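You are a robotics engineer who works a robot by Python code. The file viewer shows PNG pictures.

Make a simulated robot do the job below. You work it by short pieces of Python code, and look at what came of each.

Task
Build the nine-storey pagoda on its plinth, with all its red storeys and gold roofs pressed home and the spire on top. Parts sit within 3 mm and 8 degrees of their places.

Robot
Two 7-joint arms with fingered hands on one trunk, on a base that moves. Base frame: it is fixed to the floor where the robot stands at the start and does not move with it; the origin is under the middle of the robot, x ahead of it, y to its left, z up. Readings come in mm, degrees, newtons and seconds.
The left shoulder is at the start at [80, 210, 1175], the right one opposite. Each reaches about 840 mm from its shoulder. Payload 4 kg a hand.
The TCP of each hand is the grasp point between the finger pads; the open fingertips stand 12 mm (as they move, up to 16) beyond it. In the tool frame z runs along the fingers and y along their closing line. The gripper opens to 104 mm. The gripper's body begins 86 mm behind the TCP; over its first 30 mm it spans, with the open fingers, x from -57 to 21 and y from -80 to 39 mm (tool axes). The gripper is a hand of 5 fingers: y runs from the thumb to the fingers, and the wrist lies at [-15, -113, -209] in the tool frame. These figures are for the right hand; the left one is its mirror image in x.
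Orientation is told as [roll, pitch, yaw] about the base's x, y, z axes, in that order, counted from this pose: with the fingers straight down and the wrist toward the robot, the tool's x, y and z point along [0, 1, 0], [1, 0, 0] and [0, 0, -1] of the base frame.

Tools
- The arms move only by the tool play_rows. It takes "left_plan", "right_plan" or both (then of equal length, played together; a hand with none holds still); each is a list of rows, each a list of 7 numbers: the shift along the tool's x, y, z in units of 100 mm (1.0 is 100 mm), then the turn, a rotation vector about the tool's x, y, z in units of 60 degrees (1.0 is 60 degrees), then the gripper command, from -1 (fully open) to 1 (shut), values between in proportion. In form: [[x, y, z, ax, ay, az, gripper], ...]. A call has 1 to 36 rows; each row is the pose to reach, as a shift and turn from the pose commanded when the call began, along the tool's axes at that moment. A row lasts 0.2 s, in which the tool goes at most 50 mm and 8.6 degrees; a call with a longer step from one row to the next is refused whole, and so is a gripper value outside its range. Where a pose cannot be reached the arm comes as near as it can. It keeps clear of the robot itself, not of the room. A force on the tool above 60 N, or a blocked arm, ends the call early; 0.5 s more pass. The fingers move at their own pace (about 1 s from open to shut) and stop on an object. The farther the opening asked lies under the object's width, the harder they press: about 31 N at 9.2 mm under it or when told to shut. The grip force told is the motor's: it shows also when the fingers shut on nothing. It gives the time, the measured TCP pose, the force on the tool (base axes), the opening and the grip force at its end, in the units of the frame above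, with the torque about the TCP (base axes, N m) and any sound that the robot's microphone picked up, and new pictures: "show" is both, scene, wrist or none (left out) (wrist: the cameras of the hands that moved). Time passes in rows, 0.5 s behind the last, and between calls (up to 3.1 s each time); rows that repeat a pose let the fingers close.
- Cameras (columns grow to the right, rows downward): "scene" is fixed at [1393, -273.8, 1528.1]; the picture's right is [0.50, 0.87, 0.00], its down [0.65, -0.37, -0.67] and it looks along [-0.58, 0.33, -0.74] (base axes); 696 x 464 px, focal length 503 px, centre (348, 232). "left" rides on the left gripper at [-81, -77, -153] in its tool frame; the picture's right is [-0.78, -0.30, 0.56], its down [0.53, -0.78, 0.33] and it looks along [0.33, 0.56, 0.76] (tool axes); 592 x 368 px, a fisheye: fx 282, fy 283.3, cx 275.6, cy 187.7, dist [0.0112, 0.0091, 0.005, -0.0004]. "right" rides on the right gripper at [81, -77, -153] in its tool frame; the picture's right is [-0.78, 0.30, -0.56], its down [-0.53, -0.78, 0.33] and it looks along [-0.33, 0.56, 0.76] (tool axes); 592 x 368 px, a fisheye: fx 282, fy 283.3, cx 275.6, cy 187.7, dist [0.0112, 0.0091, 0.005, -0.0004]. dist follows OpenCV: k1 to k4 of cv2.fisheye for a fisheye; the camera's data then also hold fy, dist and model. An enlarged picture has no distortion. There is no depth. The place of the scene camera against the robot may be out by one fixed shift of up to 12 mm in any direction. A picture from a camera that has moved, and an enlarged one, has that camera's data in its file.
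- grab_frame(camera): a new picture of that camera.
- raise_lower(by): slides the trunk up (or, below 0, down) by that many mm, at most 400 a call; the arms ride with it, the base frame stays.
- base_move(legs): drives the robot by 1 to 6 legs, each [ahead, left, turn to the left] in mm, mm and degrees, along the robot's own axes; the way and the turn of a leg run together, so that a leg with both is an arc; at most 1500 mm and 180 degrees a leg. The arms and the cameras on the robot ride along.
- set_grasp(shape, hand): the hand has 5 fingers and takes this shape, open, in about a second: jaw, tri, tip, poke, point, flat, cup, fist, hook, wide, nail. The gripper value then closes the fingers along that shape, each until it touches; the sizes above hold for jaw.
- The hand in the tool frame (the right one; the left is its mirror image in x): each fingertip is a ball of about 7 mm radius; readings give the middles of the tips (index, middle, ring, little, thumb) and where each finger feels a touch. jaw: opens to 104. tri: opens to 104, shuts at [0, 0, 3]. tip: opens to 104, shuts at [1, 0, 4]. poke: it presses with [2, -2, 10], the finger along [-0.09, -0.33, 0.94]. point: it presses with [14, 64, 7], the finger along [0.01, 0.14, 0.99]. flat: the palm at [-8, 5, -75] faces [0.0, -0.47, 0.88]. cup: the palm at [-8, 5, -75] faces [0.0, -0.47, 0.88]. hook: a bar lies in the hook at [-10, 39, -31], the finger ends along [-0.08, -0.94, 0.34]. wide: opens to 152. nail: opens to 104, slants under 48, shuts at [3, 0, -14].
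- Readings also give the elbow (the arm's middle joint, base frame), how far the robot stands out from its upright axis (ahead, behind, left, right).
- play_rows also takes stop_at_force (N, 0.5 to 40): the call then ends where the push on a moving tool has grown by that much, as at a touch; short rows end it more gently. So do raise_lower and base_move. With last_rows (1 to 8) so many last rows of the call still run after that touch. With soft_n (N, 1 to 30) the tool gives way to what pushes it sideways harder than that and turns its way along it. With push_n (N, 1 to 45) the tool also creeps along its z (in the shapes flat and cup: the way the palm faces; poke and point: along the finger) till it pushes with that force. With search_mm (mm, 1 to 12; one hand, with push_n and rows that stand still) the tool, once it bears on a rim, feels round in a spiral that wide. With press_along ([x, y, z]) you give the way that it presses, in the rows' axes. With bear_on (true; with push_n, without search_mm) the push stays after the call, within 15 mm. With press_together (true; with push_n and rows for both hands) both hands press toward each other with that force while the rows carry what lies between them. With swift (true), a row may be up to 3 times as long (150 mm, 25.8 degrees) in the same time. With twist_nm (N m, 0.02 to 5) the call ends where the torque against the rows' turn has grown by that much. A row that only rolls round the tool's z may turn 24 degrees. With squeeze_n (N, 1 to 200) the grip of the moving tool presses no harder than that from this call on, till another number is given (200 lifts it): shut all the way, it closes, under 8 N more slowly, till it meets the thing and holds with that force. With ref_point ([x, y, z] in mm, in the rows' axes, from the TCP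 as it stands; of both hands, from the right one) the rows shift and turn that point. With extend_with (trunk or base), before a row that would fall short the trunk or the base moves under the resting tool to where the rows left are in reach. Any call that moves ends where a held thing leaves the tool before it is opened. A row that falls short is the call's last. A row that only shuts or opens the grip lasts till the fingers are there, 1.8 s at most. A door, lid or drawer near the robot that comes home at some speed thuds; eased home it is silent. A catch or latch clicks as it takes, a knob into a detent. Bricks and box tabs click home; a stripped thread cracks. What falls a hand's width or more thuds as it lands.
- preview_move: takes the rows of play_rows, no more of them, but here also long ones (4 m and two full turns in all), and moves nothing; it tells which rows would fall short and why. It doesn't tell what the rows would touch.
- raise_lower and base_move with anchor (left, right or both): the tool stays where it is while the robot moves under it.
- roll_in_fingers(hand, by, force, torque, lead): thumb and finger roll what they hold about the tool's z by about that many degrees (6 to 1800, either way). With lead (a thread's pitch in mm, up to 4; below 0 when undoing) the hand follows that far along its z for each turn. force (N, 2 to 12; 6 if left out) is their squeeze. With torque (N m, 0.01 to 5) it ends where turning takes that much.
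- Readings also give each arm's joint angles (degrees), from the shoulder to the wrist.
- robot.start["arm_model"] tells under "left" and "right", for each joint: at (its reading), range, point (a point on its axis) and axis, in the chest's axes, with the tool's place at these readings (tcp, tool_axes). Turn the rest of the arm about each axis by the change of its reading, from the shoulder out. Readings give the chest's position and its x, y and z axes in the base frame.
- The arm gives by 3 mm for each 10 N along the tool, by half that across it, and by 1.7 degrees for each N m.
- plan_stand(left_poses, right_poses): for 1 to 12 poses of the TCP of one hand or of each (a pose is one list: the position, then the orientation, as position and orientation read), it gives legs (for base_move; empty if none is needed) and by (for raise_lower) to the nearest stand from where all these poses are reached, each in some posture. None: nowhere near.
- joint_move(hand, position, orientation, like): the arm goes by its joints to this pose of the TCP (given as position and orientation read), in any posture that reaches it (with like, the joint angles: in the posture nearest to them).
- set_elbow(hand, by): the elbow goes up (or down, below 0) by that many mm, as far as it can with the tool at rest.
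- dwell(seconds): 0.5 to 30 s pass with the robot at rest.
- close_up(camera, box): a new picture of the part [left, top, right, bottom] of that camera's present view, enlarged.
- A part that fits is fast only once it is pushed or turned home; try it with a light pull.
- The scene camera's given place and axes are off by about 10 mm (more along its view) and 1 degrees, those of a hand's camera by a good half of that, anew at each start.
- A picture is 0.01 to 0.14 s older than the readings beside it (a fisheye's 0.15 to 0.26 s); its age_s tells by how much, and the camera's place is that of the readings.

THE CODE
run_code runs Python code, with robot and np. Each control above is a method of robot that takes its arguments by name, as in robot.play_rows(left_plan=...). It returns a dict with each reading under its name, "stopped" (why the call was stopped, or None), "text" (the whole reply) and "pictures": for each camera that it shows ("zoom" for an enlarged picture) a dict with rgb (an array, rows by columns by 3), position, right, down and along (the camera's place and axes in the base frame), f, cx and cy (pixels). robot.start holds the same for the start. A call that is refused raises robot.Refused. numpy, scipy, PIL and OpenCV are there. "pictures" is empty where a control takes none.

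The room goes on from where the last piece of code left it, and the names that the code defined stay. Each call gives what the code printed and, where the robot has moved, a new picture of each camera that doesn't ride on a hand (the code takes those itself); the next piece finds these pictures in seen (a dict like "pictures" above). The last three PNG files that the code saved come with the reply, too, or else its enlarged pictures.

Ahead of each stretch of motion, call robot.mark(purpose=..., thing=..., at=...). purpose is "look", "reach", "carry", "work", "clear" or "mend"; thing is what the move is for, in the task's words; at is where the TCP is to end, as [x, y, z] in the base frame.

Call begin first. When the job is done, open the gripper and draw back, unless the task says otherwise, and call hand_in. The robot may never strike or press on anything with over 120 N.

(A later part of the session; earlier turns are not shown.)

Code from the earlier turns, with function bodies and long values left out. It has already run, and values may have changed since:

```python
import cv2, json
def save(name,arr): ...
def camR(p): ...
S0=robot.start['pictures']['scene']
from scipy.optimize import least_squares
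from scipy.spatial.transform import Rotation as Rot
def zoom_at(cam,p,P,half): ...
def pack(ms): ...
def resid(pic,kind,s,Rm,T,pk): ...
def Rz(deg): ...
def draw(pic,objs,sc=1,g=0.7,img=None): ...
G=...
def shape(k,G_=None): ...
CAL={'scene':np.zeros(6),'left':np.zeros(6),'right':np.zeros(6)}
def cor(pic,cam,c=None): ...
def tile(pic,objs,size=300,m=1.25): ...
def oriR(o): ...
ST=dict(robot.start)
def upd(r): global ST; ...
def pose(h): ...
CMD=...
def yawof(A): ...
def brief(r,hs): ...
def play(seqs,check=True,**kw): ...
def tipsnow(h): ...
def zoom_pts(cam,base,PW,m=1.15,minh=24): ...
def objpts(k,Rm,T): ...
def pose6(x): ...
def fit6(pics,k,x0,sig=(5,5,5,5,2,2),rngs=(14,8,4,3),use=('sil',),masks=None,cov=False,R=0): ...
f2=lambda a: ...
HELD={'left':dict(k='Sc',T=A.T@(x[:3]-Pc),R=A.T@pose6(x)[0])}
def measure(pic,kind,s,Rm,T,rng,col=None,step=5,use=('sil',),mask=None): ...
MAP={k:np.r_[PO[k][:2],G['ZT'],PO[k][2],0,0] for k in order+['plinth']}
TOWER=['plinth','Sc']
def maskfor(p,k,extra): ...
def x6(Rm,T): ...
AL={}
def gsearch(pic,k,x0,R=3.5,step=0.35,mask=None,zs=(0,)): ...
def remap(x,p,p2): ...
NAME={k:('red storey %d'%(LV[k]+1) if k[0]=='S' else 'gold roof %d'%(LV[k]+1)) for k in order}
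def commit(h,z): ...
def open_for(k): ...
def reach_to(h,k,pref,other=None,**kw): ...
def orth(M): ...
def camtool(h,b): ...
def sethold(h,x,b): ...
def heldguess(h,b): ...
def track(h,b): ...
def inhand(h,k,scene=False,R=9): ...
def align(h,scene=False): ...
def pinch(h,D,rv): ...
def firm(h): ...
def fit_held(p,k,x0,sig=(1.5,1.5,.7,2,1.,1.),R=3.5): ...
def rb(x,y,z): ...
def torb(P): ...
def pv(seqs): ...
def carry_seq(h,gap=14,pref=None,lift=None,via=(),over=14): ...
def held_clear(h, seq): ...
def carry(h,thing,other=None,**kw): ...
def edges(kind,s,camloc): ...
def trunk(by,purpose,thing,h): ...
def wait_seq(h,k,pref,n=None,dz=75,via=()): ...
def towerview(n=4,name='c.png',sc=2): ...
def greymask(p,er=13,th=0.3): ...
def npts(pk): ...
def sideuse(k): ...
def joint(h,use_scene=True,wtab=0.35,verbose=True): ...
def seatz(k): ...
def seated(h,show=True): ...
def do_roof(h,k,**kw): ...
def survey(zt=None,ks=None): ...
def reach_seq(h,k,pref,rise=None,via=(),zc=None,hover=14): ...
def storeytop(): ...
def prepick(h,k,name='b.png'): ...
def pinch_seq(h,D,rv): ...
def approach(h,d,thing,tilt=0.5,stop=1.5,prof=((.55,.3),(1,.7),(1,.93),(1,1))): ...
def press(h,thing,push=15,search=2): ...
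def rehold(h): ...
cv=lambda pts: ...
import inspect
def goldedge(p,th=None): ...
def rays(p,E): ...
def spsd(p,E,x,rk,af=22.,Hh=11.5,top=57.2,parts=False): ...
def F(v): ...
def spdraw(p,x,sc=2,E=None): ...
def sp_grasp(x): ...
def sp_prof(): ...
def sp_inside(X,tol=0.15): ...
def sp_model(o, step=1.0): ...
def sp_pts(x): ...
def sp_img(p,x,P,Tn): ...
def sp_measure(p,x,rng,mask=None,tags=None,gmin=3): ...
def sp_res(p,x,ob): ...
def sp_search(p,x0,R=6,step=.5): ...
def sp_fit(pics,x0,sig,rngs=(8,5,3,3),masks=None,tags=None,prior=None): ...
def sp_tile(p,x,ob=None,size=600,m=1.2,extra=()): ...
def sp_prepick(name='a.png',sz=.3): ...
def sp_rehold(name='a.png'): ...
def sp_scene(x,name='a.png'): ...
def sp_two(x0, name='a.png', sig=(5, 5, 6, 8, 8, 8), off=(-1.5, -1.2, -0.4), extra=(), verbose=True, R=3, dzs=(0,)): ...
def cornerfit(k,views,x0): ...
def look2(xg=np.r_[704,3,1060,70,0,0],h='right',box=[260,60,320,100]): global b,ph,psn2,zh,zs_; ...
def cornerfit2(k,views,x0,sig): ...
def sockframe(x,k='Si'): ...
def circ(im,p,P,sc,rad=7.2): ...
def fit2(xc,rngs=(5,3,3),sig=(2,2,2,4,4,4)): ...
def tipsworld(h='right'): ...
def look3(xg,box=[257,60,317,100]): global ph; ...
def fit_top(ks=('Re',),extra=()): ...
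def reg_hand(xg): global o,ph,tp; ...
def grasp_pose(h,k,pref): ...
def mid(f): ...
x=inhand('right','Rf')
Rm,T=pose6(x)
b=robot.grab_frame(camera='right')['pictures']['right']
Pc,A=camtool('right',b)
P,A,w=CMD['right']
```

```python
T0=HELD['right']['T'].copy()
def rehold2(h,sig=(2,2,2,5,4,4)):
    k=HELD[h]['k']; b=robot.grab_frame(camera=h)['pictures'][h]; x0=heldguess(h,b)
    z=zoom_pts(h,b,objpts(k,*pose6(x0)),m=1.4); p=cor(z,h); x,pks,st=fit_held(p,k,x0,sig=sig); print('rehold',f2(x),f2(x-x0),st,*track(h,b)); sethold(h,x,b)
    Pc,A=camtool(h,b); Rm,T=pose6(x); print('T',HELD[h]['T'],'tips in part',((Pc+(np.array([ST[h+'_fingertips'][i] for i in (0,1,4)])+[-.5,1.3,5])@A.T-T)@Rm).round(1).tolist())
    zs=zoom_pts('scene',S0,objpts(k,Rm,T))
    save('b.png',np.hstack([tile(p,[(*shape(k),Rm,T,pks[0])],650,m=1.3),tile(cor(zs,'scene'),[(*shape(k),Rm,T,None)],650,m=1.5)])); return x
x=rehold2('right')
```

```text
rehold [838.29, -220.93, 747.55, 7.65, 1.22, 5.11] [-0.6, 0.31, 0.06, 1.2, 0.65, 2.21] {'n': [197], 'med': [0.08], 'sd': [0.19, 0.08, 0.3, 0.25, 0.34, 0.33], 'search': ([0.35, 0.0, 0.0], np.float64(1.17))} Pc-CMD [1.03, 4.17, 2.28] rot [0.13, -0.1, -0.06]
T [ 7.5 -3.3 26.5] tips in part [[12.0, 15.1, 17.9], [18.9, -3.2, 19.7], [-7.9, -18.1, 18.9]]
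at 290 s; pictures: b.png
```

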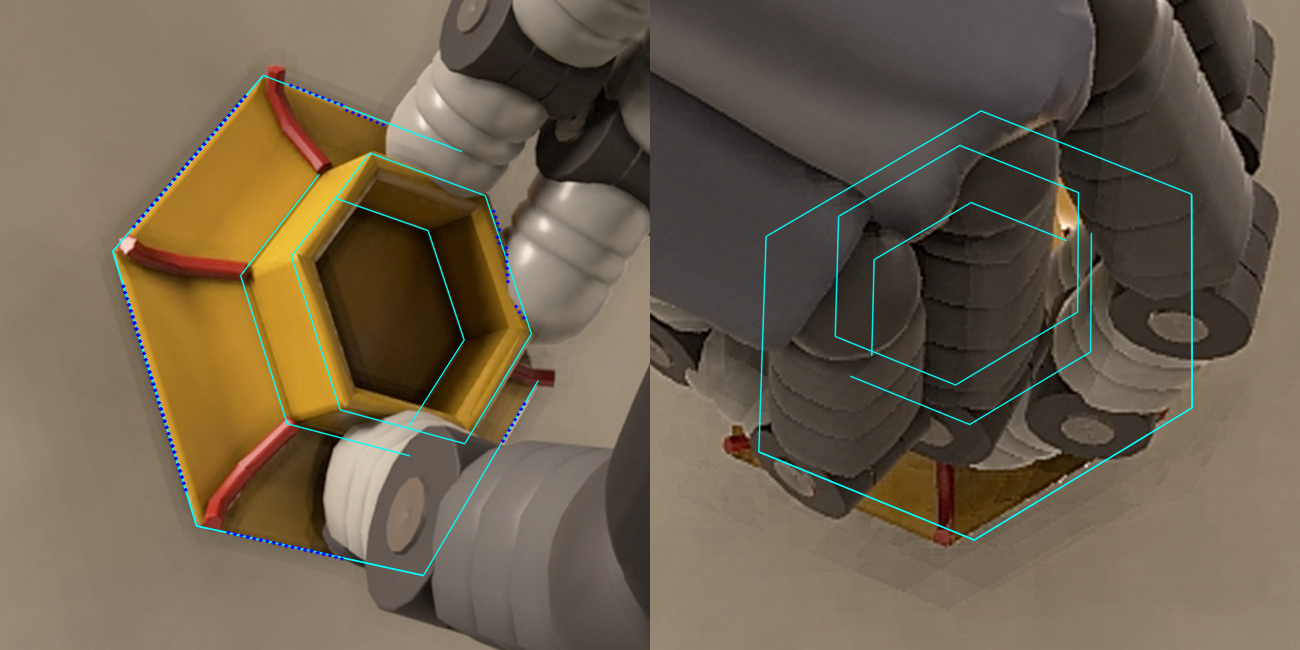

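```python
r=upd(robot.dwell(seconds=1.5)); brief(r,['right'])
```

```text
t 291.8 stopped None []
  right [845.0, -225.1, 773.4] [-0.1, -0.1, 52.7] cmd [ 845.2 -227.1  771.8] F [-0.1, -0.2, 0.0] T [-0.01, -0.02, 0.01] w 14.8 gf 8.3 tips [[8.7, 15.3, 4.2], [-7.6, 7.0, 3.7], [-0.8, -22.2, 2.5]] q [-41.2, -44.0, 19.4, 80.1, 53.4, -3.0, -34.4] elb [657.8, -487.4, 1201.4]
  | left_mean force: [0.17, -0.05, 0.05]
  | left_touch: [[-6.5, 5.9, 5.3], [5.1, 6.8, 11.4], -, -, [-1.9, -5.9, 5.3]]
  | right_mean force: [0.18, -0.03, -0.48]
  | right_touch: [[8.2, 9.6, 3.8], [-5.4, 4.2, 5.1], -, -, [2.1, -17.7, 4.4]]
at 292 s; pictures: scene
```

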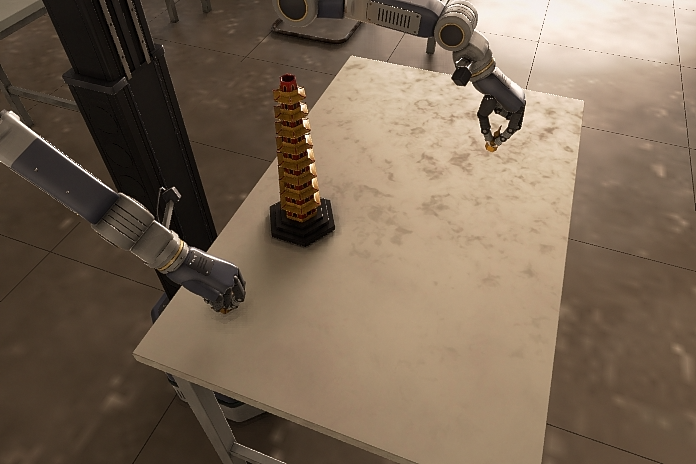

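```python
x=rehold2('right')
```

```text
rehold [838.02, -220.55, 746.73, 7.9, 1.29, 6.73] [-0.26, 0.28, -0.71, 0.25, 0.08, 1.62] {'n': [200], 'med': [0.06], 'sd': [0.19, 0.07, 0.29, 0.23, 0.28, 0.29], 'search': ([0.35, 0.0, 0.0], np.float64(1.22))} Pc-CMD [1.02, 4.27, 2.17] rot [0.12, -0.09, -0.05]
T [ 7.9 -3.2 27.2] tips in part [[11.7, 14.9, 18.9], [17.2, -2.5, 20.7], [-8.4, -18.3, 19.5]]
at 292 s; pictures: b.png
```

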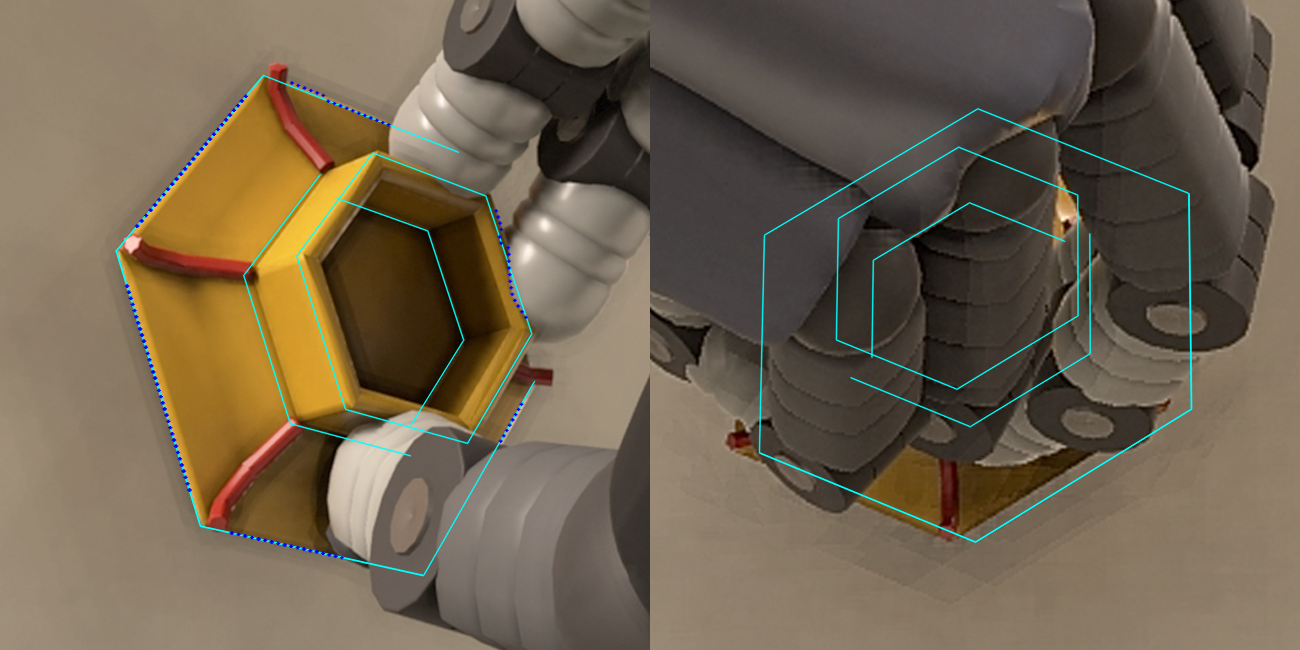

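```python
h='right'; P,A,w=CMD[h]
robot.mark(purpose='mend',thing=NAME['Rf'],at=(P-[0,0,19]).tolist())
Pc=np.array([845.3,-224.6,773.6]); A2=oriR([0,0,67.5]); Rd=A2@oriR([0,0,52.7]).T
Dl=np.r_[839.2,-222.4]-Pc[:2]
seq=[(P-[0,0,z_],A,w_) for z_,w_ in ((9,0),(16,0),(19,0),(19,39))]
seq+=[(P+np.r_[Dl*f,z_],Rz(14.8*f)@A,39) for f,z_ in ((0,-9),(.5,4),(1,12))]
r=play({h:seq})
r=upd(robot.set_grasp(shape='tip',hand='right')); CMD[h][2]=104; brief(r,[h]); print(r['right_fingertips'])
```

```text
t 294.5 stopped None []
  right [838.9, -223.0, 783.2] [-0.2, -0.1, 67.6] cmd [ 839.1 -224.9  783.8] F [0.0, -0.5, 0.0] T [-0.02, -0.03, -0.01] w 38.0 gf 0.1 tips [[8.8, 26.9, 3.7], [-7.9, 27.3, 3.4], [0.1, -27.4, 3.6]] q [-63.4, -51.2, 18.5, 81.7, 56.7, 2.7, -29.7] elb [751.3, -510.8, 1230.4]
  | left_touch: [[-6.1, 5.7, 6.0], [5.0, 6.6, 10.4], -, -, [-2.1, -5.5, 5.1]]
  | right joints allow a turn about the tool's z of: [40.0, -30.0]
t 295.4 stopped None []
  right [837.9, -222.5, 784.6] [-0.2, -0.1, 67.5] cmd [ 839.1 -224.9  783.8] F [0.2, 0.1, -0.1] T [0.0, 0.04, -0.03] w 91.0 gf 0.0 tips [[0.5, 58.3, 2.9], [-8.3, -3.3, -46.5], [-0.9, -59.4, 1.9]] q [-63.4, -51.1, 18.4, 81.6, 56.8, 2.8, -29.6] elb [749.4, -512.1, 1228.8]
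  | left_touch: [[-6.2, 6.8, 5.5], [5.1, 7.0, 10.6], -, -, [-1.6, -6.0, 4.8]]
[[0.5, 58.3, 2.9], [-8.3, -3.3, -46.5], [-25.4, -7.5, -56.3], [-36.7, -9.3, -62.3], [-0.9, -59.4, 1.9]]
at 295 s; pictures: scene
```

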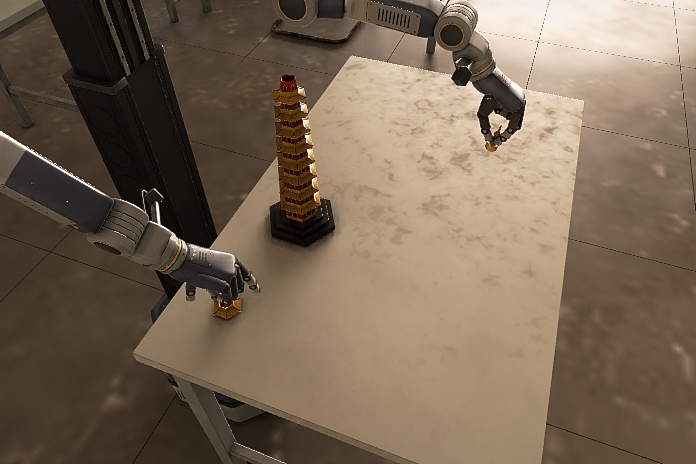

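```python
ps=cor(zoom_at('scene',cor(S0,'scene'),MAP['Rf'][:3]+[0,0,15],28),'scene')
b=robot.grab_frame(camera=h)['pictures'][h]; Pc,A=camtool(h,b); x0=np.r_[839,-222,G['ZT'],7.5,0,0]
p=cor(zoom_pts(h,b,objpts('Rf',*pose6(x0)),m=1.6),h); x1,_=gsearch(p,'Rf',x0,R=6,step=.5); x,pks,st=fit6([p],'Rf',x1,sig=(5,5,3,3,.15,.15),rngs=(8,5,3,3),use=('sil','any'),masks=[greymask(p)]); print(f2(x),st,Pc,pose(h)[0],CMD[h][0]); print('in tool',A.T@(x[:3]-Pc))
x1,_=gsearch(ps,'Rf',x0,R=6,step=.5); xs,pk2,st=fit6([ps],'Rf',x1,sig=(5,5,.02,3,.02,.02),rngs=(6,4,3),use=('sil','any'),masks=[greymask(ps,7)]); print('scene',f2(xs),st)
save('a.png',np.hstack([tile(p,[(*shape('Rf'),*pose6(x),pks[0])],650,m=1.6),tile(ps,[(*shape('Rf'),*pose6(xs),pk2[0])],650,m=1.6)]))
```

```text
[835.53, -222.97, 727.28, 8.28, -0.01, 0.03] {'n': [228], 'med': [0.08], 'sd': [0.13, 0.07, 0.3, 0.23, 0.14, 0.14]} [ 838.3 -223.   784.5] [ 837.9 -222.5  784.6] [ 839.1 -224.9  783.8]
in tool [ 2.9 -1.  57.2]
scene [837.03, -223.09, 726.37, 8.43, -0.0, 0.0] {'n': [121], 'med': [0.21], 'sd': [0.09, 0.07, 0.02, 0.46, 0.02, 0.02]}
at 297 s; pictures: a.png
```

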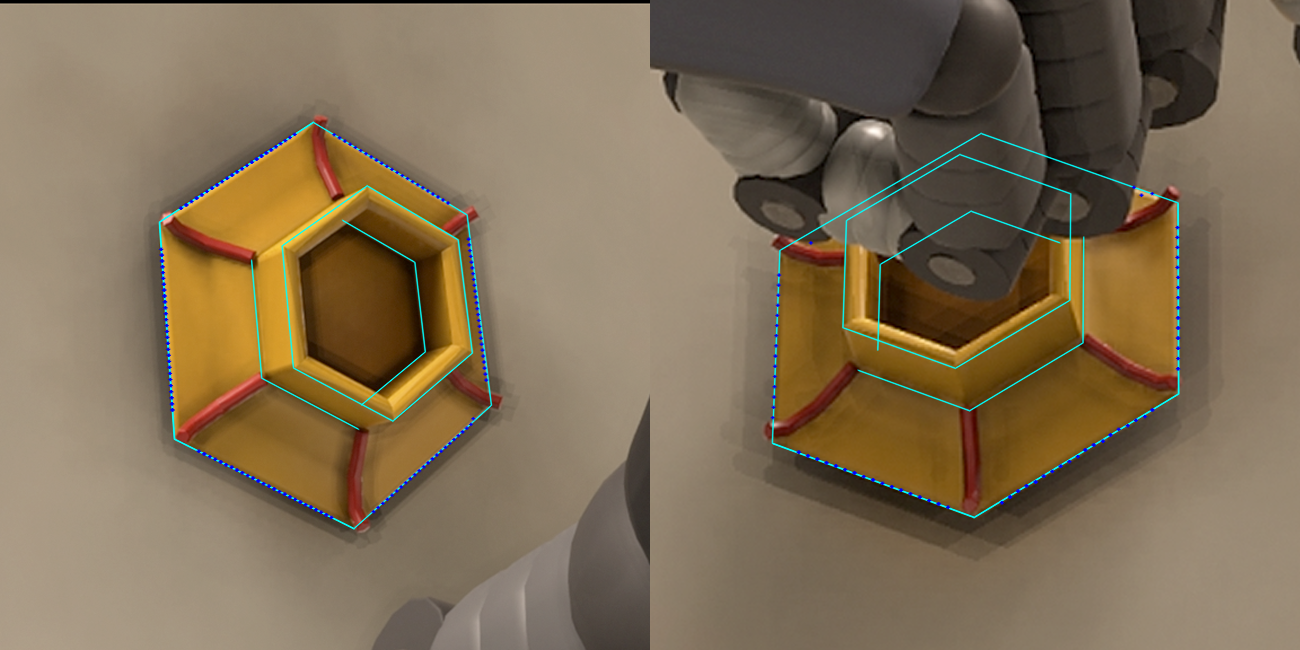

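```python
MAP['Rf']=np.r_[xs[:2],G['ZT'],8.35,0,0]; print(tipsnow('right'))
P,A0,w=CMD[h]; Ag=oriR([0,0,x[3]+60]); TT=np.array([-0.6,0.6,26.2]); D=x[:3]-Ag@TT+[0,0,6]-Pc; rv=Rot.from_matrix(Ag@A.T).as_rotvec(); print(D,np.degrees(rv))
seq=[(P+D*[fl,fl,fz],Rot.from_rotvec(rv*fl).as_matrix()@A0,38) for fl,fz in ((.4,.2),(.8,.5),(1,.8),(1,1),(1,1))]
robot.mark(purpose='reach',thing=NAME['Rf'],at=(P+D-[0,0,6]).tolist())
r=play({h:seq},squeeze_n=20)
```

```text
[[  2.4  60.6   1.7]
 [ -6.5  -2.8 -47.2]
 [-22.9  -5.8 -56.2]
 [-33.5  -7.9 -62.2]
 [  2.3 -57.3   0.8]]
[ -3.6  -0.3 -25.1] [0.2 0.3 0.8]
t 300.7 stopped None []
  right [833.7, -222.8, 757.8] [0.5, -0.2, 68.3] cmd [ 835.5 -225.2  758.7] F [0.1, 0.0, -0.2] T [0.0, -0.02, -0.01] w 33.0 gf 0.2 tips [[0.3, 22.2, 3.9], [-8.9, -4.6, -47.8], [0.2, -25.9, 3.1]] q [-70.1, -48.8, 16.2, 74.8, 57.6, 8.7, -25.4] elb [774.1, -495.4, 1219.1]
  | left_touch: [[-6.2, 6.1, 6.0], [6.1, 7.2, 10.7], -, -, [-1.8, -5.8, 4.6]]
  | right joints allow a turn about the tool's z of: [40.0, -30.0]
at 301 s; pictures: scene
```

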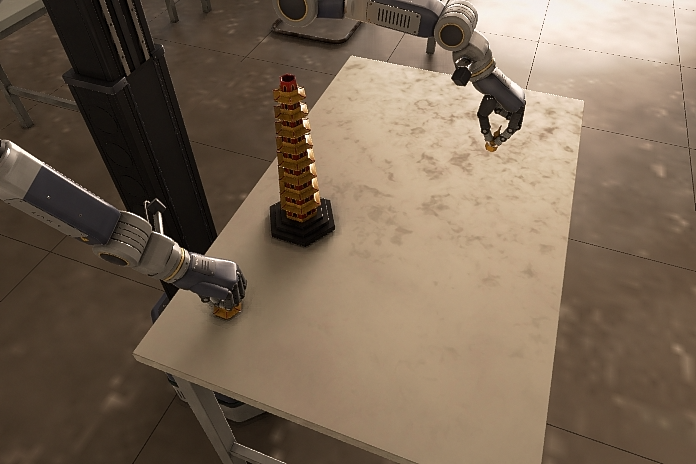

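```python
b=robot.grab_frame(camera=h)['pictures'][h]; Pc,A=camtool(h,b); x0=MAP['Rf']
p=cor(zoom_pts(h,b,objpts('Rf',*pose6(x0)),m=1.6),h); x1,_=gsearch(p,'Rf',x0,R=6,step=.5); x,pks,st=fit6([p],'Rf',x1,sig=(5,5,3,3,.15,.15),rngs=(8,5,3,3),use=('sil','any'),masks=[greymask(p)]); print(f2(x),st); print('in tool',A.T@(x[:3]-Pc), ST['right_fingertips'])
TW=Pc+(np.array([ST[h+'_fingertips'][i] for i in (0,4)])+[-.5,1.3,5])@A.T; Rm,T=pose6(x); print(((TW-T)@Rm@Rz(60)).round(1))
q=dict(p,rgb=circ(p['rgb'].copy(),p,TW,1)); ps=cor(zoom_at('scene',cor(S0,'scene'),MAP['Rf'][:3]+[0,0,15],28),'scene'); q2=dict(ps,rgb=circ(ps['rgb'].copy(),ps,TW-x[:3]+MAP['Rf'][:3],1))
save('a.png',np.hstack([tile(q,[(*shape('Rf'),*pose6(x),pks[0])],650,m=1.6),tile(q2,[(*shape('Rf'),*pose6(MAP['Rf']),None)],650,m=1.8)]))
```

```text
[835.63, -221.63, 726.35, 8.41, 0.02, -0.01] {'n': [154], 'med': [0.07], 'sd': [0.21, 0.15, 0.46, 0.29, 0.15, 0.14]}
in tool [-1.5  0.8 32.7] [[0.3, 22.2, 3.9], [-8.9, -4.6, -47.8], [-24.3, -7.1, -54.3], [-36.5, -8.3, -61.9], [0.2, -25.9, 3.1]]
[[ 22.7   1.2  23.8]
 [-25.4   1.2  24.6]]
at 301 s; pictures: a.png
```

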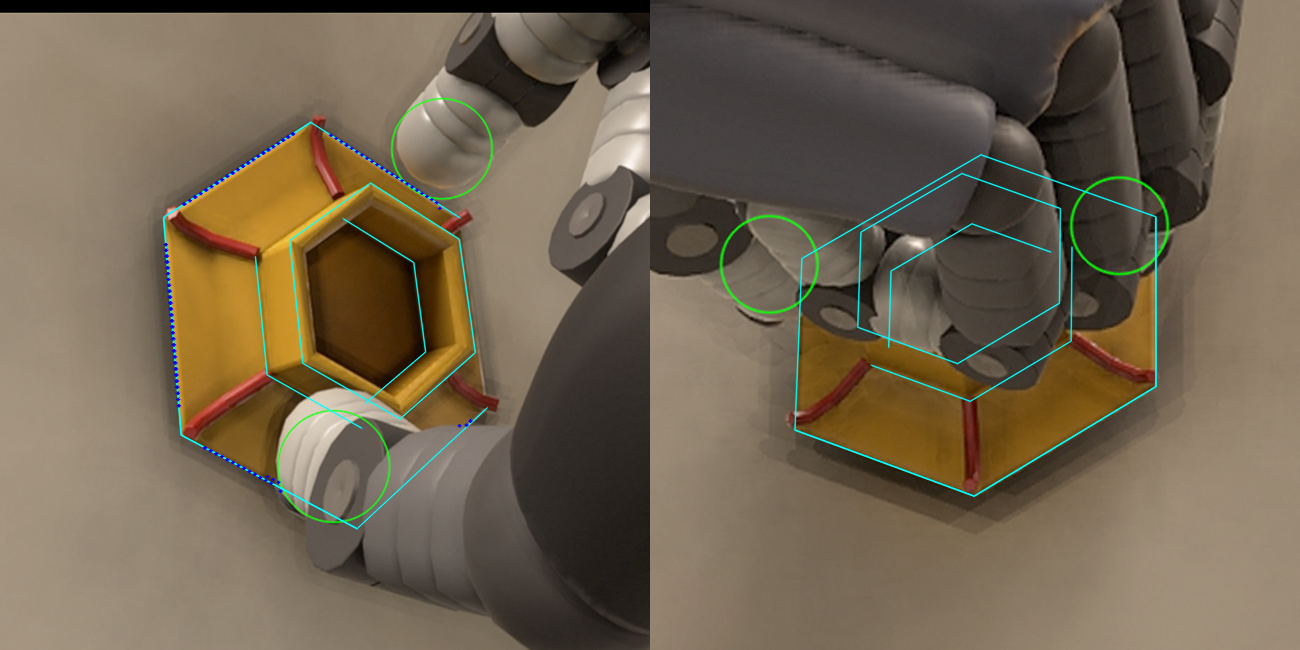

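```python
D=A@np.array([-1.2,0.8,6.6]); P,A0,w=CMD[h]
seq=[(P+D*[fl,fl,fz],A0,38) for fl,fz in ((.8,.4),(1,.85),(1,1))]+[(P+D,A0,0)]*2
robot.mark(purpose='reach',thing=NAME['Rf'],at=(P+D).tolist())
r=play({h:seq},squeeze_n=7)
```

```text
t 302.8 stopped None []
  right [835.7, -223.1, 751.4] [0.5, -0.2, 68.3] cmd [ 836.9 -224.9  752.1] F [0.1, -0.3, 0.3] T [-0.01, 0.03, 0.01] w 21.8 gf 7.1 tips [[0.5, 19.2, 4.3], [-8.8, -3.7, -53.4], [0.8, -18.3, 3.1]] q [-71.7, -48.1, 16.1, 72.9, 57.7, 10.0, -24.2] elb [781.3, -488.9, 1215.4]
  | left_mean force: [0.41, -0.06, -0.25]
  | left_touch: [[-6.4, 5.9, 6.0], [5.1, 6.4, 11.4], -, -, [-1.7, -5.7, 4.7]]
  | right_mean force: [0.3, 0.31, -0.22]
  | right_touch: [[0.1, 15.3, 4.0], -, -, -, [-0.3, -12.8, 2.6]]
  | right joints allow a turn about the tool's z of: [50.0, -30.0]
at 303 s; pictures: scene
```

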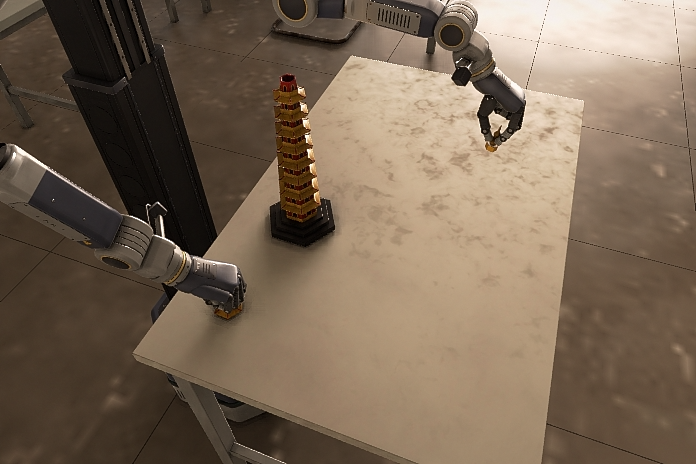

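```python
x=inhand('right','Rf'); 
def rehold2(h,sig=(2,2,2,5,4,4),fi=(0,4)):
    k=HELD[h]['k']; b=robot.grab_frame(camera=h)['pictures'][h]; x0=heldguess(h,b)
    z=zoom_pts(h,b,objpts(k,*pose6(x0)),m=1.4); p=cor(z,h); x,pks,st=fit_held(p,k,x0,sig=sig); print('rehold',f2(x),f2(x-x0),st,*track(h,b)); sethold(h,x,b)
    Pc,A=camtool(h,b); Rm,T=pose6(x); print('T',HELD[h]['T'],'tips in part',((Pc+(np.array([ST[h+'_fingertips'][i] for i in fi])+[-.5,1.3,5])@A.T-T)@Rm@Rz(60)).round(1).tolist())
    zs=zoom_pts('scene',S0,objpts(k,Rm,T))
    save('b.png',np.hstack([tile(p,[(*shape(k),Rm,T,pks[0])],650,m=1.3),tile(cor(zs,'scene'),[(*shape(k),Rm,T,None)],650,m=1.5)])); return x
x=rehold2('right')
```

```text
in hand Rf [837.21, -220.36, 726.17, 7.91, -0.42, -0.07] {'n': [87], 'med': [0.07], 'sd': [0.34, 0.29, 0.73, 0.38, 0.58, 0.52]} moved [0.18, 2.72, -0.21, -0.44, -0.42, -0.07] ([0.0, 3.0, 0.0], np.float64(1.24))
 tool T [0.3, 2.37, 26.11] Pc-CMD [-0.18, 2.14, 0.18] rot [0.02, -0.1, 0.02]
rehold [837.19, -220.39, 726.23, 7.86, -0.73, -0.23] [-0.02, -0.02, 0.06, -0.04, -0.31, -0.17] {'n': [143], 'med': [0.05], 'sd': [0.47, 0.46, 1.16, 0.41, 0.91, 0.59], 'search': ([0.7, -0.35, 0.0], np.float64(1.02))} Pc-CMD [-0.18, 2.14, 0.18] rot [0.02, -0.1, 0.02]
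T [ 0.3  2.3 26. ] tips in part [[18.0, -0.4, 16.9], [-19.5, -0.4, 17.7]]
at 303 s; pictures: b.png
```

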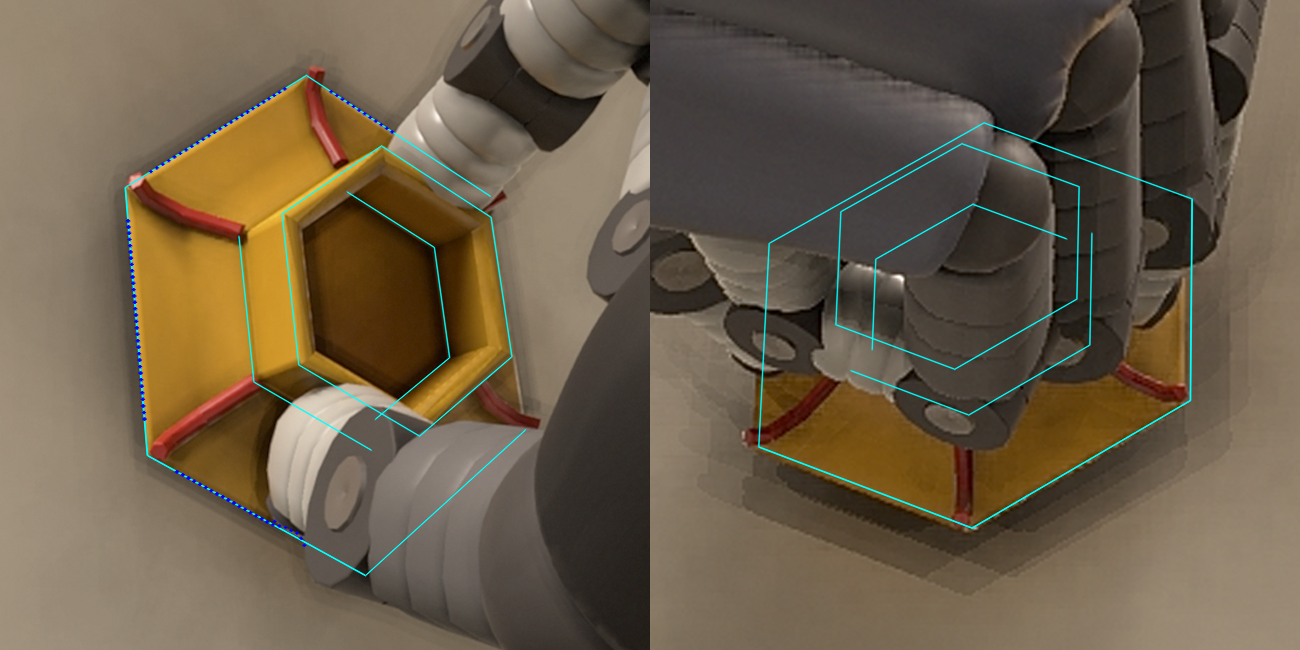

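```python
P,A,w=CMD['right']
robot.mark(purpose='carry',thing=NAME['Rf'],at=[703,0,1095.0])
r=play({'right':[(P+[0,0,z_],A,0) for z_ in (5,14,20)]})
```

```text
t 303.7 stopped None []
  right [836.3, -222.1, 772.9] [0.5, -0.2, 68.3] cmd [ 836.9 -224.9  772.1] F [0.7, 0.4, 0.6] T [-0.01, 0.04, 0.03] w 22.0 gf 6.5 tips [[0.5, 19.2, 4.3], [-7.7, -4.1, -58.7], [-0.9, -17.5, 2.8]] q [-67.6, -50.5, 17.3, 78.5, 57.0, 6.0, -26.6] elb [768.2, -501.9, 1228.5]
  | left_touch: [[-6.4, 6.1, 6.0], [5.2, 7.0, 11.0], -, -, [-2.0, -5.9, 4.9]]
  | right_touch: [[0.1, 14.8, 4.2], -, -, -, [-0.6, -12.2, 2.5]]
  | right joints allow a turn about the tool's z of: [40.0, -30.0]
at 304 s; pictures: scene
```

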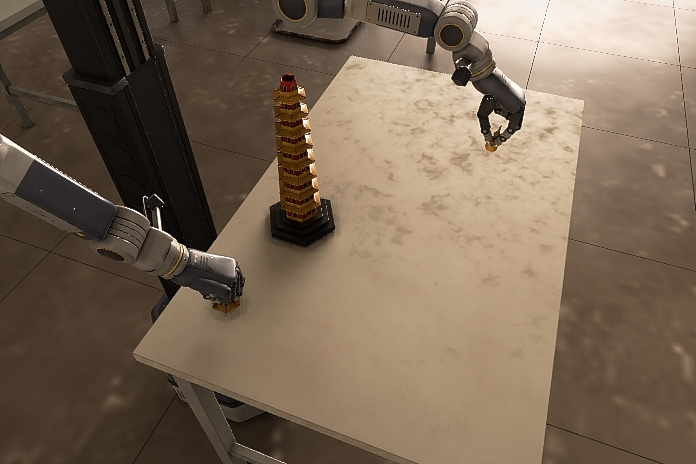

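```python
x=rehold2('right')
b=robot.grab_frame(camera=h)['pictures'][h]; print(camtool(h,b)[0],pose(h)[0],CMD[h][0])
CMD[h][0]=(camtool(h,b)[0]+pose(h)[0]+CMD[h][0])/3
for via in ([rb(290,-235,980),rb(320,-110,1122)],[rb(320,-235,980),rb(350,-110,1122)]):
    seq,hov=carry_seq('right',pref=69,lift=0,via=via); t=pv({'right':seq}); print(hov,yawof(seq[-1][1]),held_clear('right',seq),len(seq),t)
    if 'every row' in t: break
print(np.array([np.r_[torb(p),yawof(a)] for p,a,w in seq]).round(0))
```

```text
rehold [835.47, -219.48, 748.15, 8.55, -0.96, -0.08] [0.13, -0.24, 0.29, 0.67, -0.21, 0.01] {'n': [165], 'med': [0.04], 'sd': [0.41, 0.4, 1.03, 0.33, 0.8, 0.55], 'search': ([0.0, 0.0, 0.0], np.float64(1.06))} Pc-CMD [-1.96, 3.31, 1.81] rot [-0.01, 0.04, 0.04]
T [ 0.1  2.2 25.8] tips in part [[18.1, -0.4, 16.7], [-18.6, -1.7, 17.7]]
[ 834.9 -221.6  773.9] [ 836.3 -222.1  772.9] [ 836.9 -224.9  772.1]
[ 702.    -1.6 1114.6] 69.48213421711647 14.0 16 every row is in reach
[[ 215. -258.  788.   68.]
 [ 227. -254.  819.   69.]
 [ 243. -249.  860.   69.]
 [ 259. -244.  901.   69.]
 [ 275. -240.  941.   69.]
 [ 289. -227.  981.   69.]
 [ 298. -203. 1016.   69.]
 [ 305. -174. 1049.   69.]
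 [ 311. -146. 1081.   69.]
 [ 313. -114. 1111.   69.]
 [ 297.  -77. 1124.   69.]
 [ 277.  -48. 1126.   69.]
 [ 262.  -25. 1127.   69.]
 [ 251.   -9. 1126.   69.]
 [ 247.   -3. 1119.   69.]
 [ 247.   -3. 1115.   69.]]
at 304 s; pictures: scene, b.png
```

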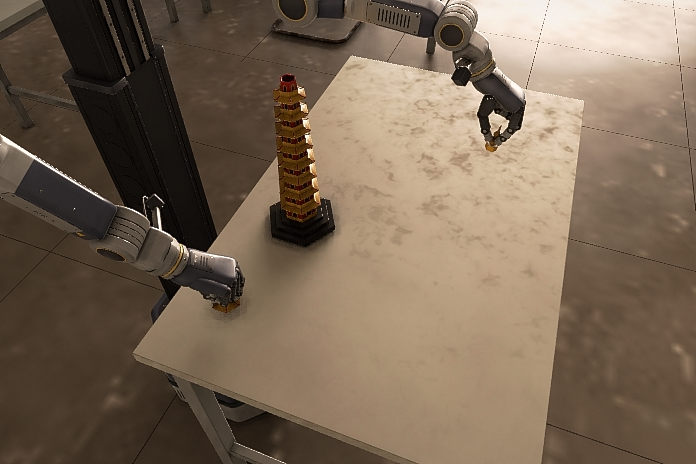

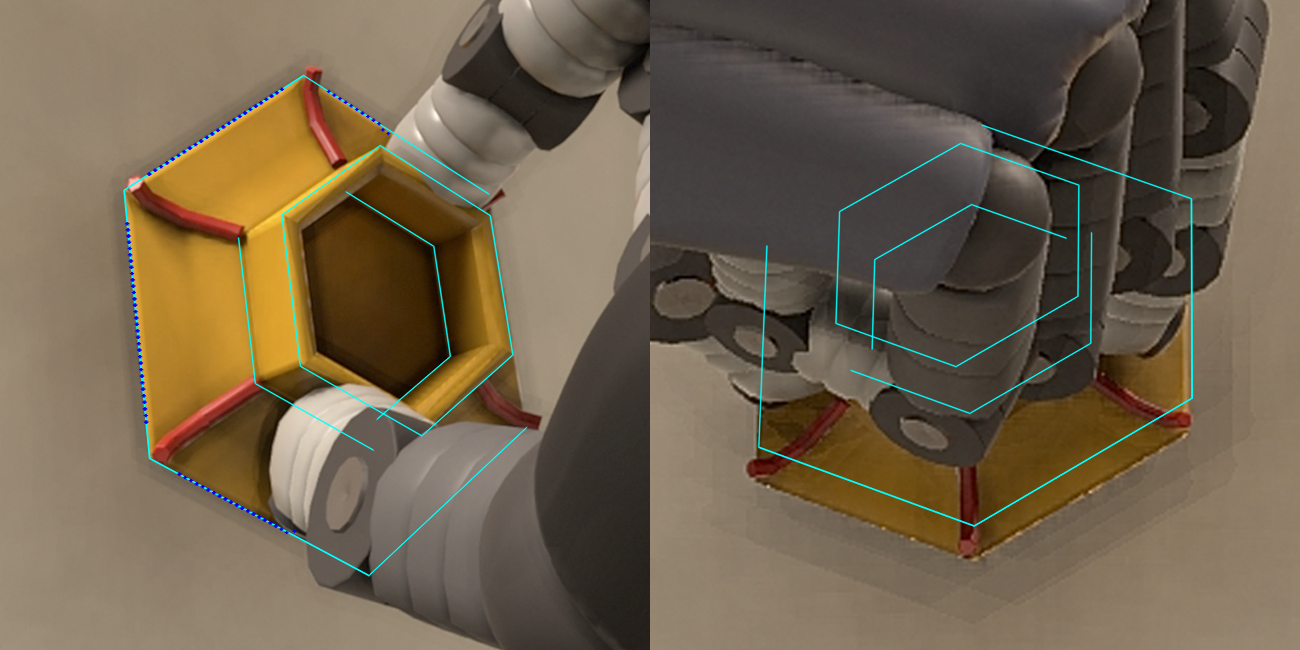

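```python
r=carry('right',NAME['Rf'],pref=69,lift=0,via=via)
```

```text
hover [ 702.    -1.6 1114.6] clear 14.0
t 307.2 stopped None []
  right [700.1, -1.8, 1114.9] [0.0, 0.0, 69.4] cmd [ 702.    -1.6 1114.6] F [0.3, 0.7, 0.6] T [-0.02, 0.0, 0.01] w 22.1 gf 7.5 tips [[0.5, 19.2, 4.3], [-7.7, -4.1, -58.7], [-0.9, -17.5, 2.8]] q [-88.2, -6.6, 25.7, 138.1, -17.0, -99.9, 25.8] elb [723.9, -315.1, 1107.7]
  | left_touch: [[-6.5, 6.6, 5.9], [4.8, 7.2, 11.1], -, -, [-1.3, -7.3, 4.2]]
  | right_touch: [[0.5, 14.7, 3.1], -, -, -, [-1.4, -14.0, 2.2]]
  | right joints allow a turn about the tool's z of: [30.0, -60.0]
at 307 s; pictures: scene
```

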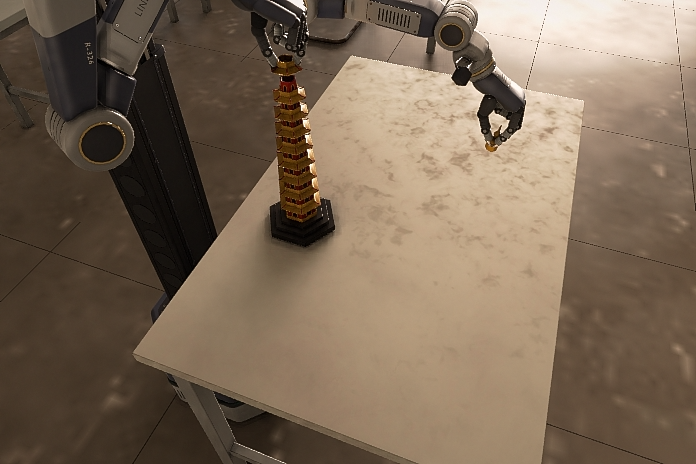

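```python
d=align('right'); dj,xj=joint('right')
```

```text
held [700.3, 1.34, 1089.41, 10.33, -1.47, -0.78] {'n': [168], 'med': [0.06], 'sd': [0.23, 0.21, 0.54, 0.25, 0.45, 0.4], 'search': ([0.0, 0.0, 0.0], np.float64(1.5))} slip [0.15, 0.11, -0.17, 0.74, -0.33, -0.13]
cam corr [0.03, -0.05, 0.03, -0.0, -0.0, -0.0] sd [1.11, 0.8, 1.38] [('Re', 26, 0.1)]
by map: dx,dy,gap,dyaw [2.37, -0.95, 14.55, -0.65] tilt [-1.46, -0.78] Pc-CMD [-2.65, 0.81, 0.71] rot [-0.06, -0.21, -0.09]
 scene search ([-0.9, -0.0, 0.0], np.float64(1.08))
joint True dx,dy,gap,dyaw [3.02, -1.02, 14.94, -0.68] tilt [-1.44, -0.97] sd [0.23, 0.17, 0.2, 0.34] c [-0.07, -0.8, -0.49, 0.11, 0.08, 0.06] sh [-0.39, 2.25] {'held': (170, 0.17), 'hRd': (82, 0.59), 'hRi': (79, 1.32), 'hRb': (79, 0.44), 'hRe': (56, 1.13), 'Sheld': (77, 0.41), 'SRb': (15, 1.39), 'SRe': (94, 0.64)}
at 307 s; pictures: a.png
```

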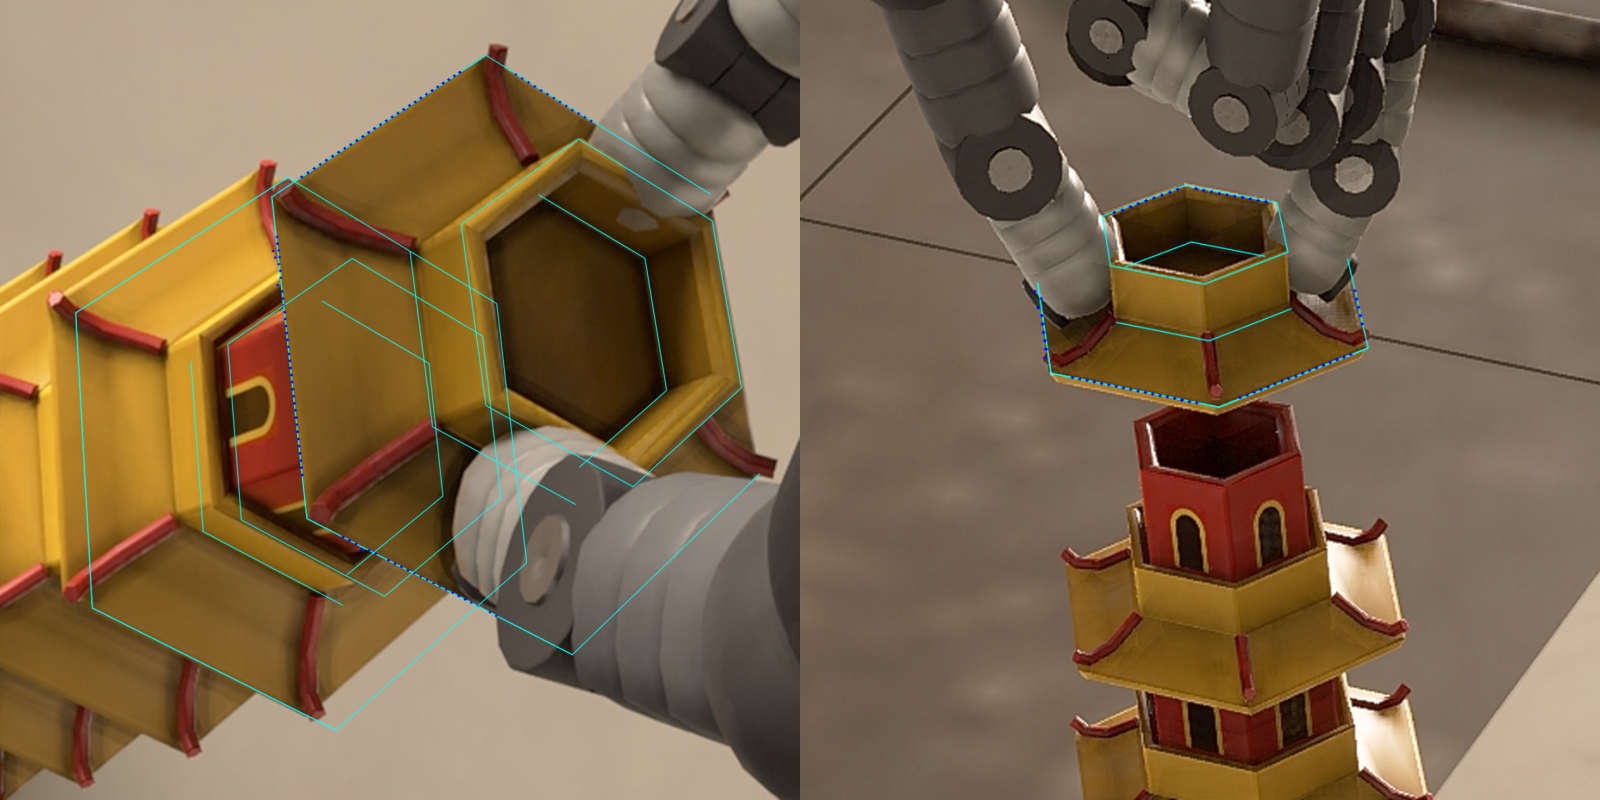

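```python
def reregister(h,k_held,xh):
    b=AL['b']; tw=[t for t in TOWER if t[0]=='R'][-3:]; zt=zoom_pts(h,b,np.vstack([objpts(t,*pose6(MAP[t])) for t in tw]),m=1.1); pt=cor(zt,h)
    offs=[]
    for t in tw[::-1][:1]:
        x1,info=gsearch(pt,t,MAP[t],R=6,step=.4); print(t,info); offs.append(x1[:3]-MAP[t][:3])
    c=np.r_[camR(pt)@(-offs[0]),0,0,0]; sig=np.array([3,3,2,.15,.15,.15])
    for rng in (6,4,3,3):
        pt=cor(zt,h,CAL[h]+c); ex=[(k_held,np.r_[xh[:3]+pt['position']-cor(zt,h)['position'],xh[3:]])] if k_held else []
        obs=[(t,pack(measure(pt,*shape(t),*pose6(MAP[t]),rng,use=('sil','any'),mask=maskfor(pt,t,ex)|greymask(pt)))) for t in tw]
        f=lambda c: np.concatenate([resid(cor(zt,h,CAL[h]+c),*shape(t),*pose6(MAP[t]),pk) for t,pk in obs])
        for it in range(3):
            w=.3/np.sqrt(1+(f(c)/max(.8,rng/(2.*(it+1))))**2); r=least_squares(lambda c:np.r_[f(c)*w,c/sig],c); c=r.x
    print('c',f2(c),'sd',f2(np.sqrt(np.diag(np.linalg.inv(r.jac.T@r.jac)))[:3]),len(f(c)),np.median(np.abs(f(c))).round(2))
    pt=cor(zt,h,CAL[h]+c); save('b.png',cv2.resize(draw(pt,[(*shape(t),*pose6(MAP[t]),pk) for t,pk in obs],sc=2),(900,900),interpolation=cv2.INTER_AREA)); return c
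xh=heldguess('right',AL['b']); c=reregister('right','Rf',xh)
AL['c']=c; AL['x']=remap(xh,cor(AL['z'],'right'),cor(AL['z'],'right',CAL['right']+c)); AL['obs']=[]; print(f2(AL['x']))
exec(inspect.getsource(joint).replace("def joint(","def joint3(").replace("v0=np.r_[AL['x'][:4],0,0,np.zeros(8)]","v0=np.r_[AL['x'],AL['c'],0,0]"))
dj,xj=joint3('right')
```

```text
Re ([-2.4, 0.8, 0.0], np.float64(1.3))
c [2.97, 0.15, -1.81, 0.12, -0.02, 0.05] sd [0.41, 0.42, 0.46] 426 0.21
[702.04, 0.02, 1092.37, 10.29, -1.59, -0.82]
 scene search ([1.8, -0.6, 0.0], np.float64(1.06))
joint True dx,dy,gap,dyaw [0.25, 0.27, 16.71, -0.63] tilt [-1.47, -1.18] sd [0.16, 0.13, 0.16, 0.34] c [3.01, 0.21, -1.5, 0.14, 0.01, 0.01] sh [0.17, 2.35] {'held': (171, 0.28), 'hRd': (92, 2.72), 'hRi': (123, 0.41), 'hRb': (139, 0.39), 'hRe': (138, 0.45), 'Sheld': (77, 0.35), 'SRb': (15, 0.85), 'SRe': (94, 0.49)}
at 307 s; pictures: b.png, a.png
```

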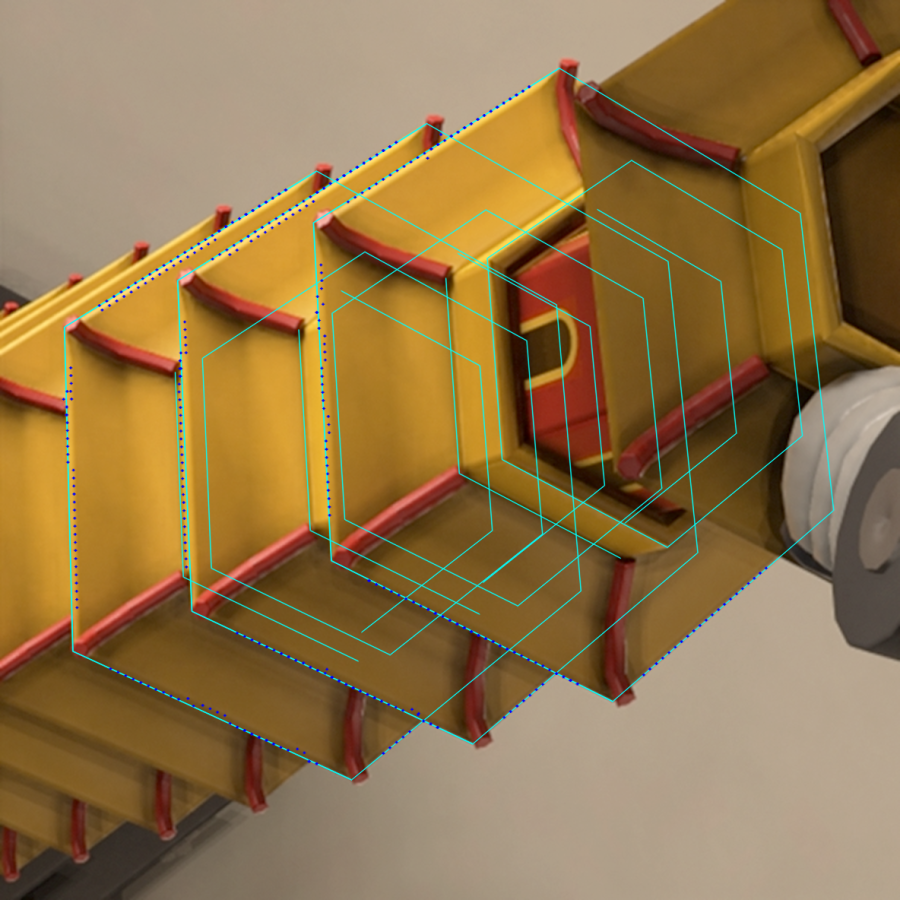

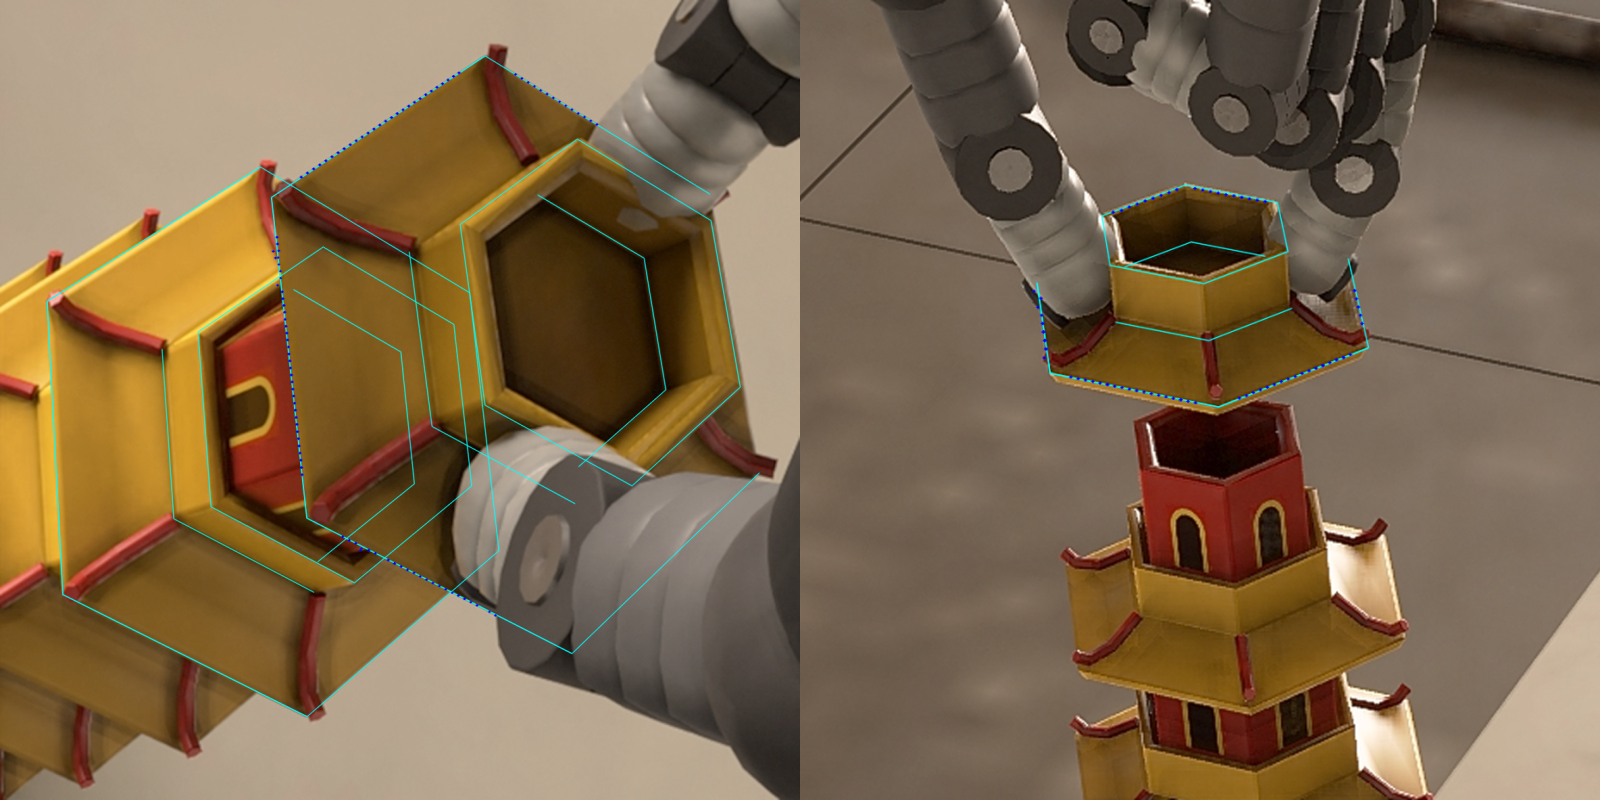

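```python
AL['x']=xj; r=approach('right',dj,NAME['Rf'],tilt=0.7,stop=2.2)
```

```text
t 308.5 stopped None []
  right [701.3, -0.9, 1098.9] [1.1, -0.7, 68.9] cmd [ 702.6   -1.8 1100.1] F [0.1, -0.2, 0.2] T [0.0, 0.01, 0.0] w 22.1 gf 6.8 tips [[0.5, 19.2, 4.3], [-7.7, -4.1, -58.7], [-0.9, -17.5, 2.8]] q [-87.6, -12.0, 24.7, 137.1, -15.1, -93.7, 30.1] elb [740.3, -337.6, 1114.4]
  | left_touch: [[-6.0, 6.1, 6.4], [5.2, 7.1, 10.7], -, -, [-2.6, -6.9, 4.9]]
  | right_touch: [[-0.5, 15.3, 4.1], -, -, -, [-0.6, -12.7, 3.3]]
  | right joints allow a turn about the tool's z of: [30.0, -70.0]
at 308 s; pictures: scene
```

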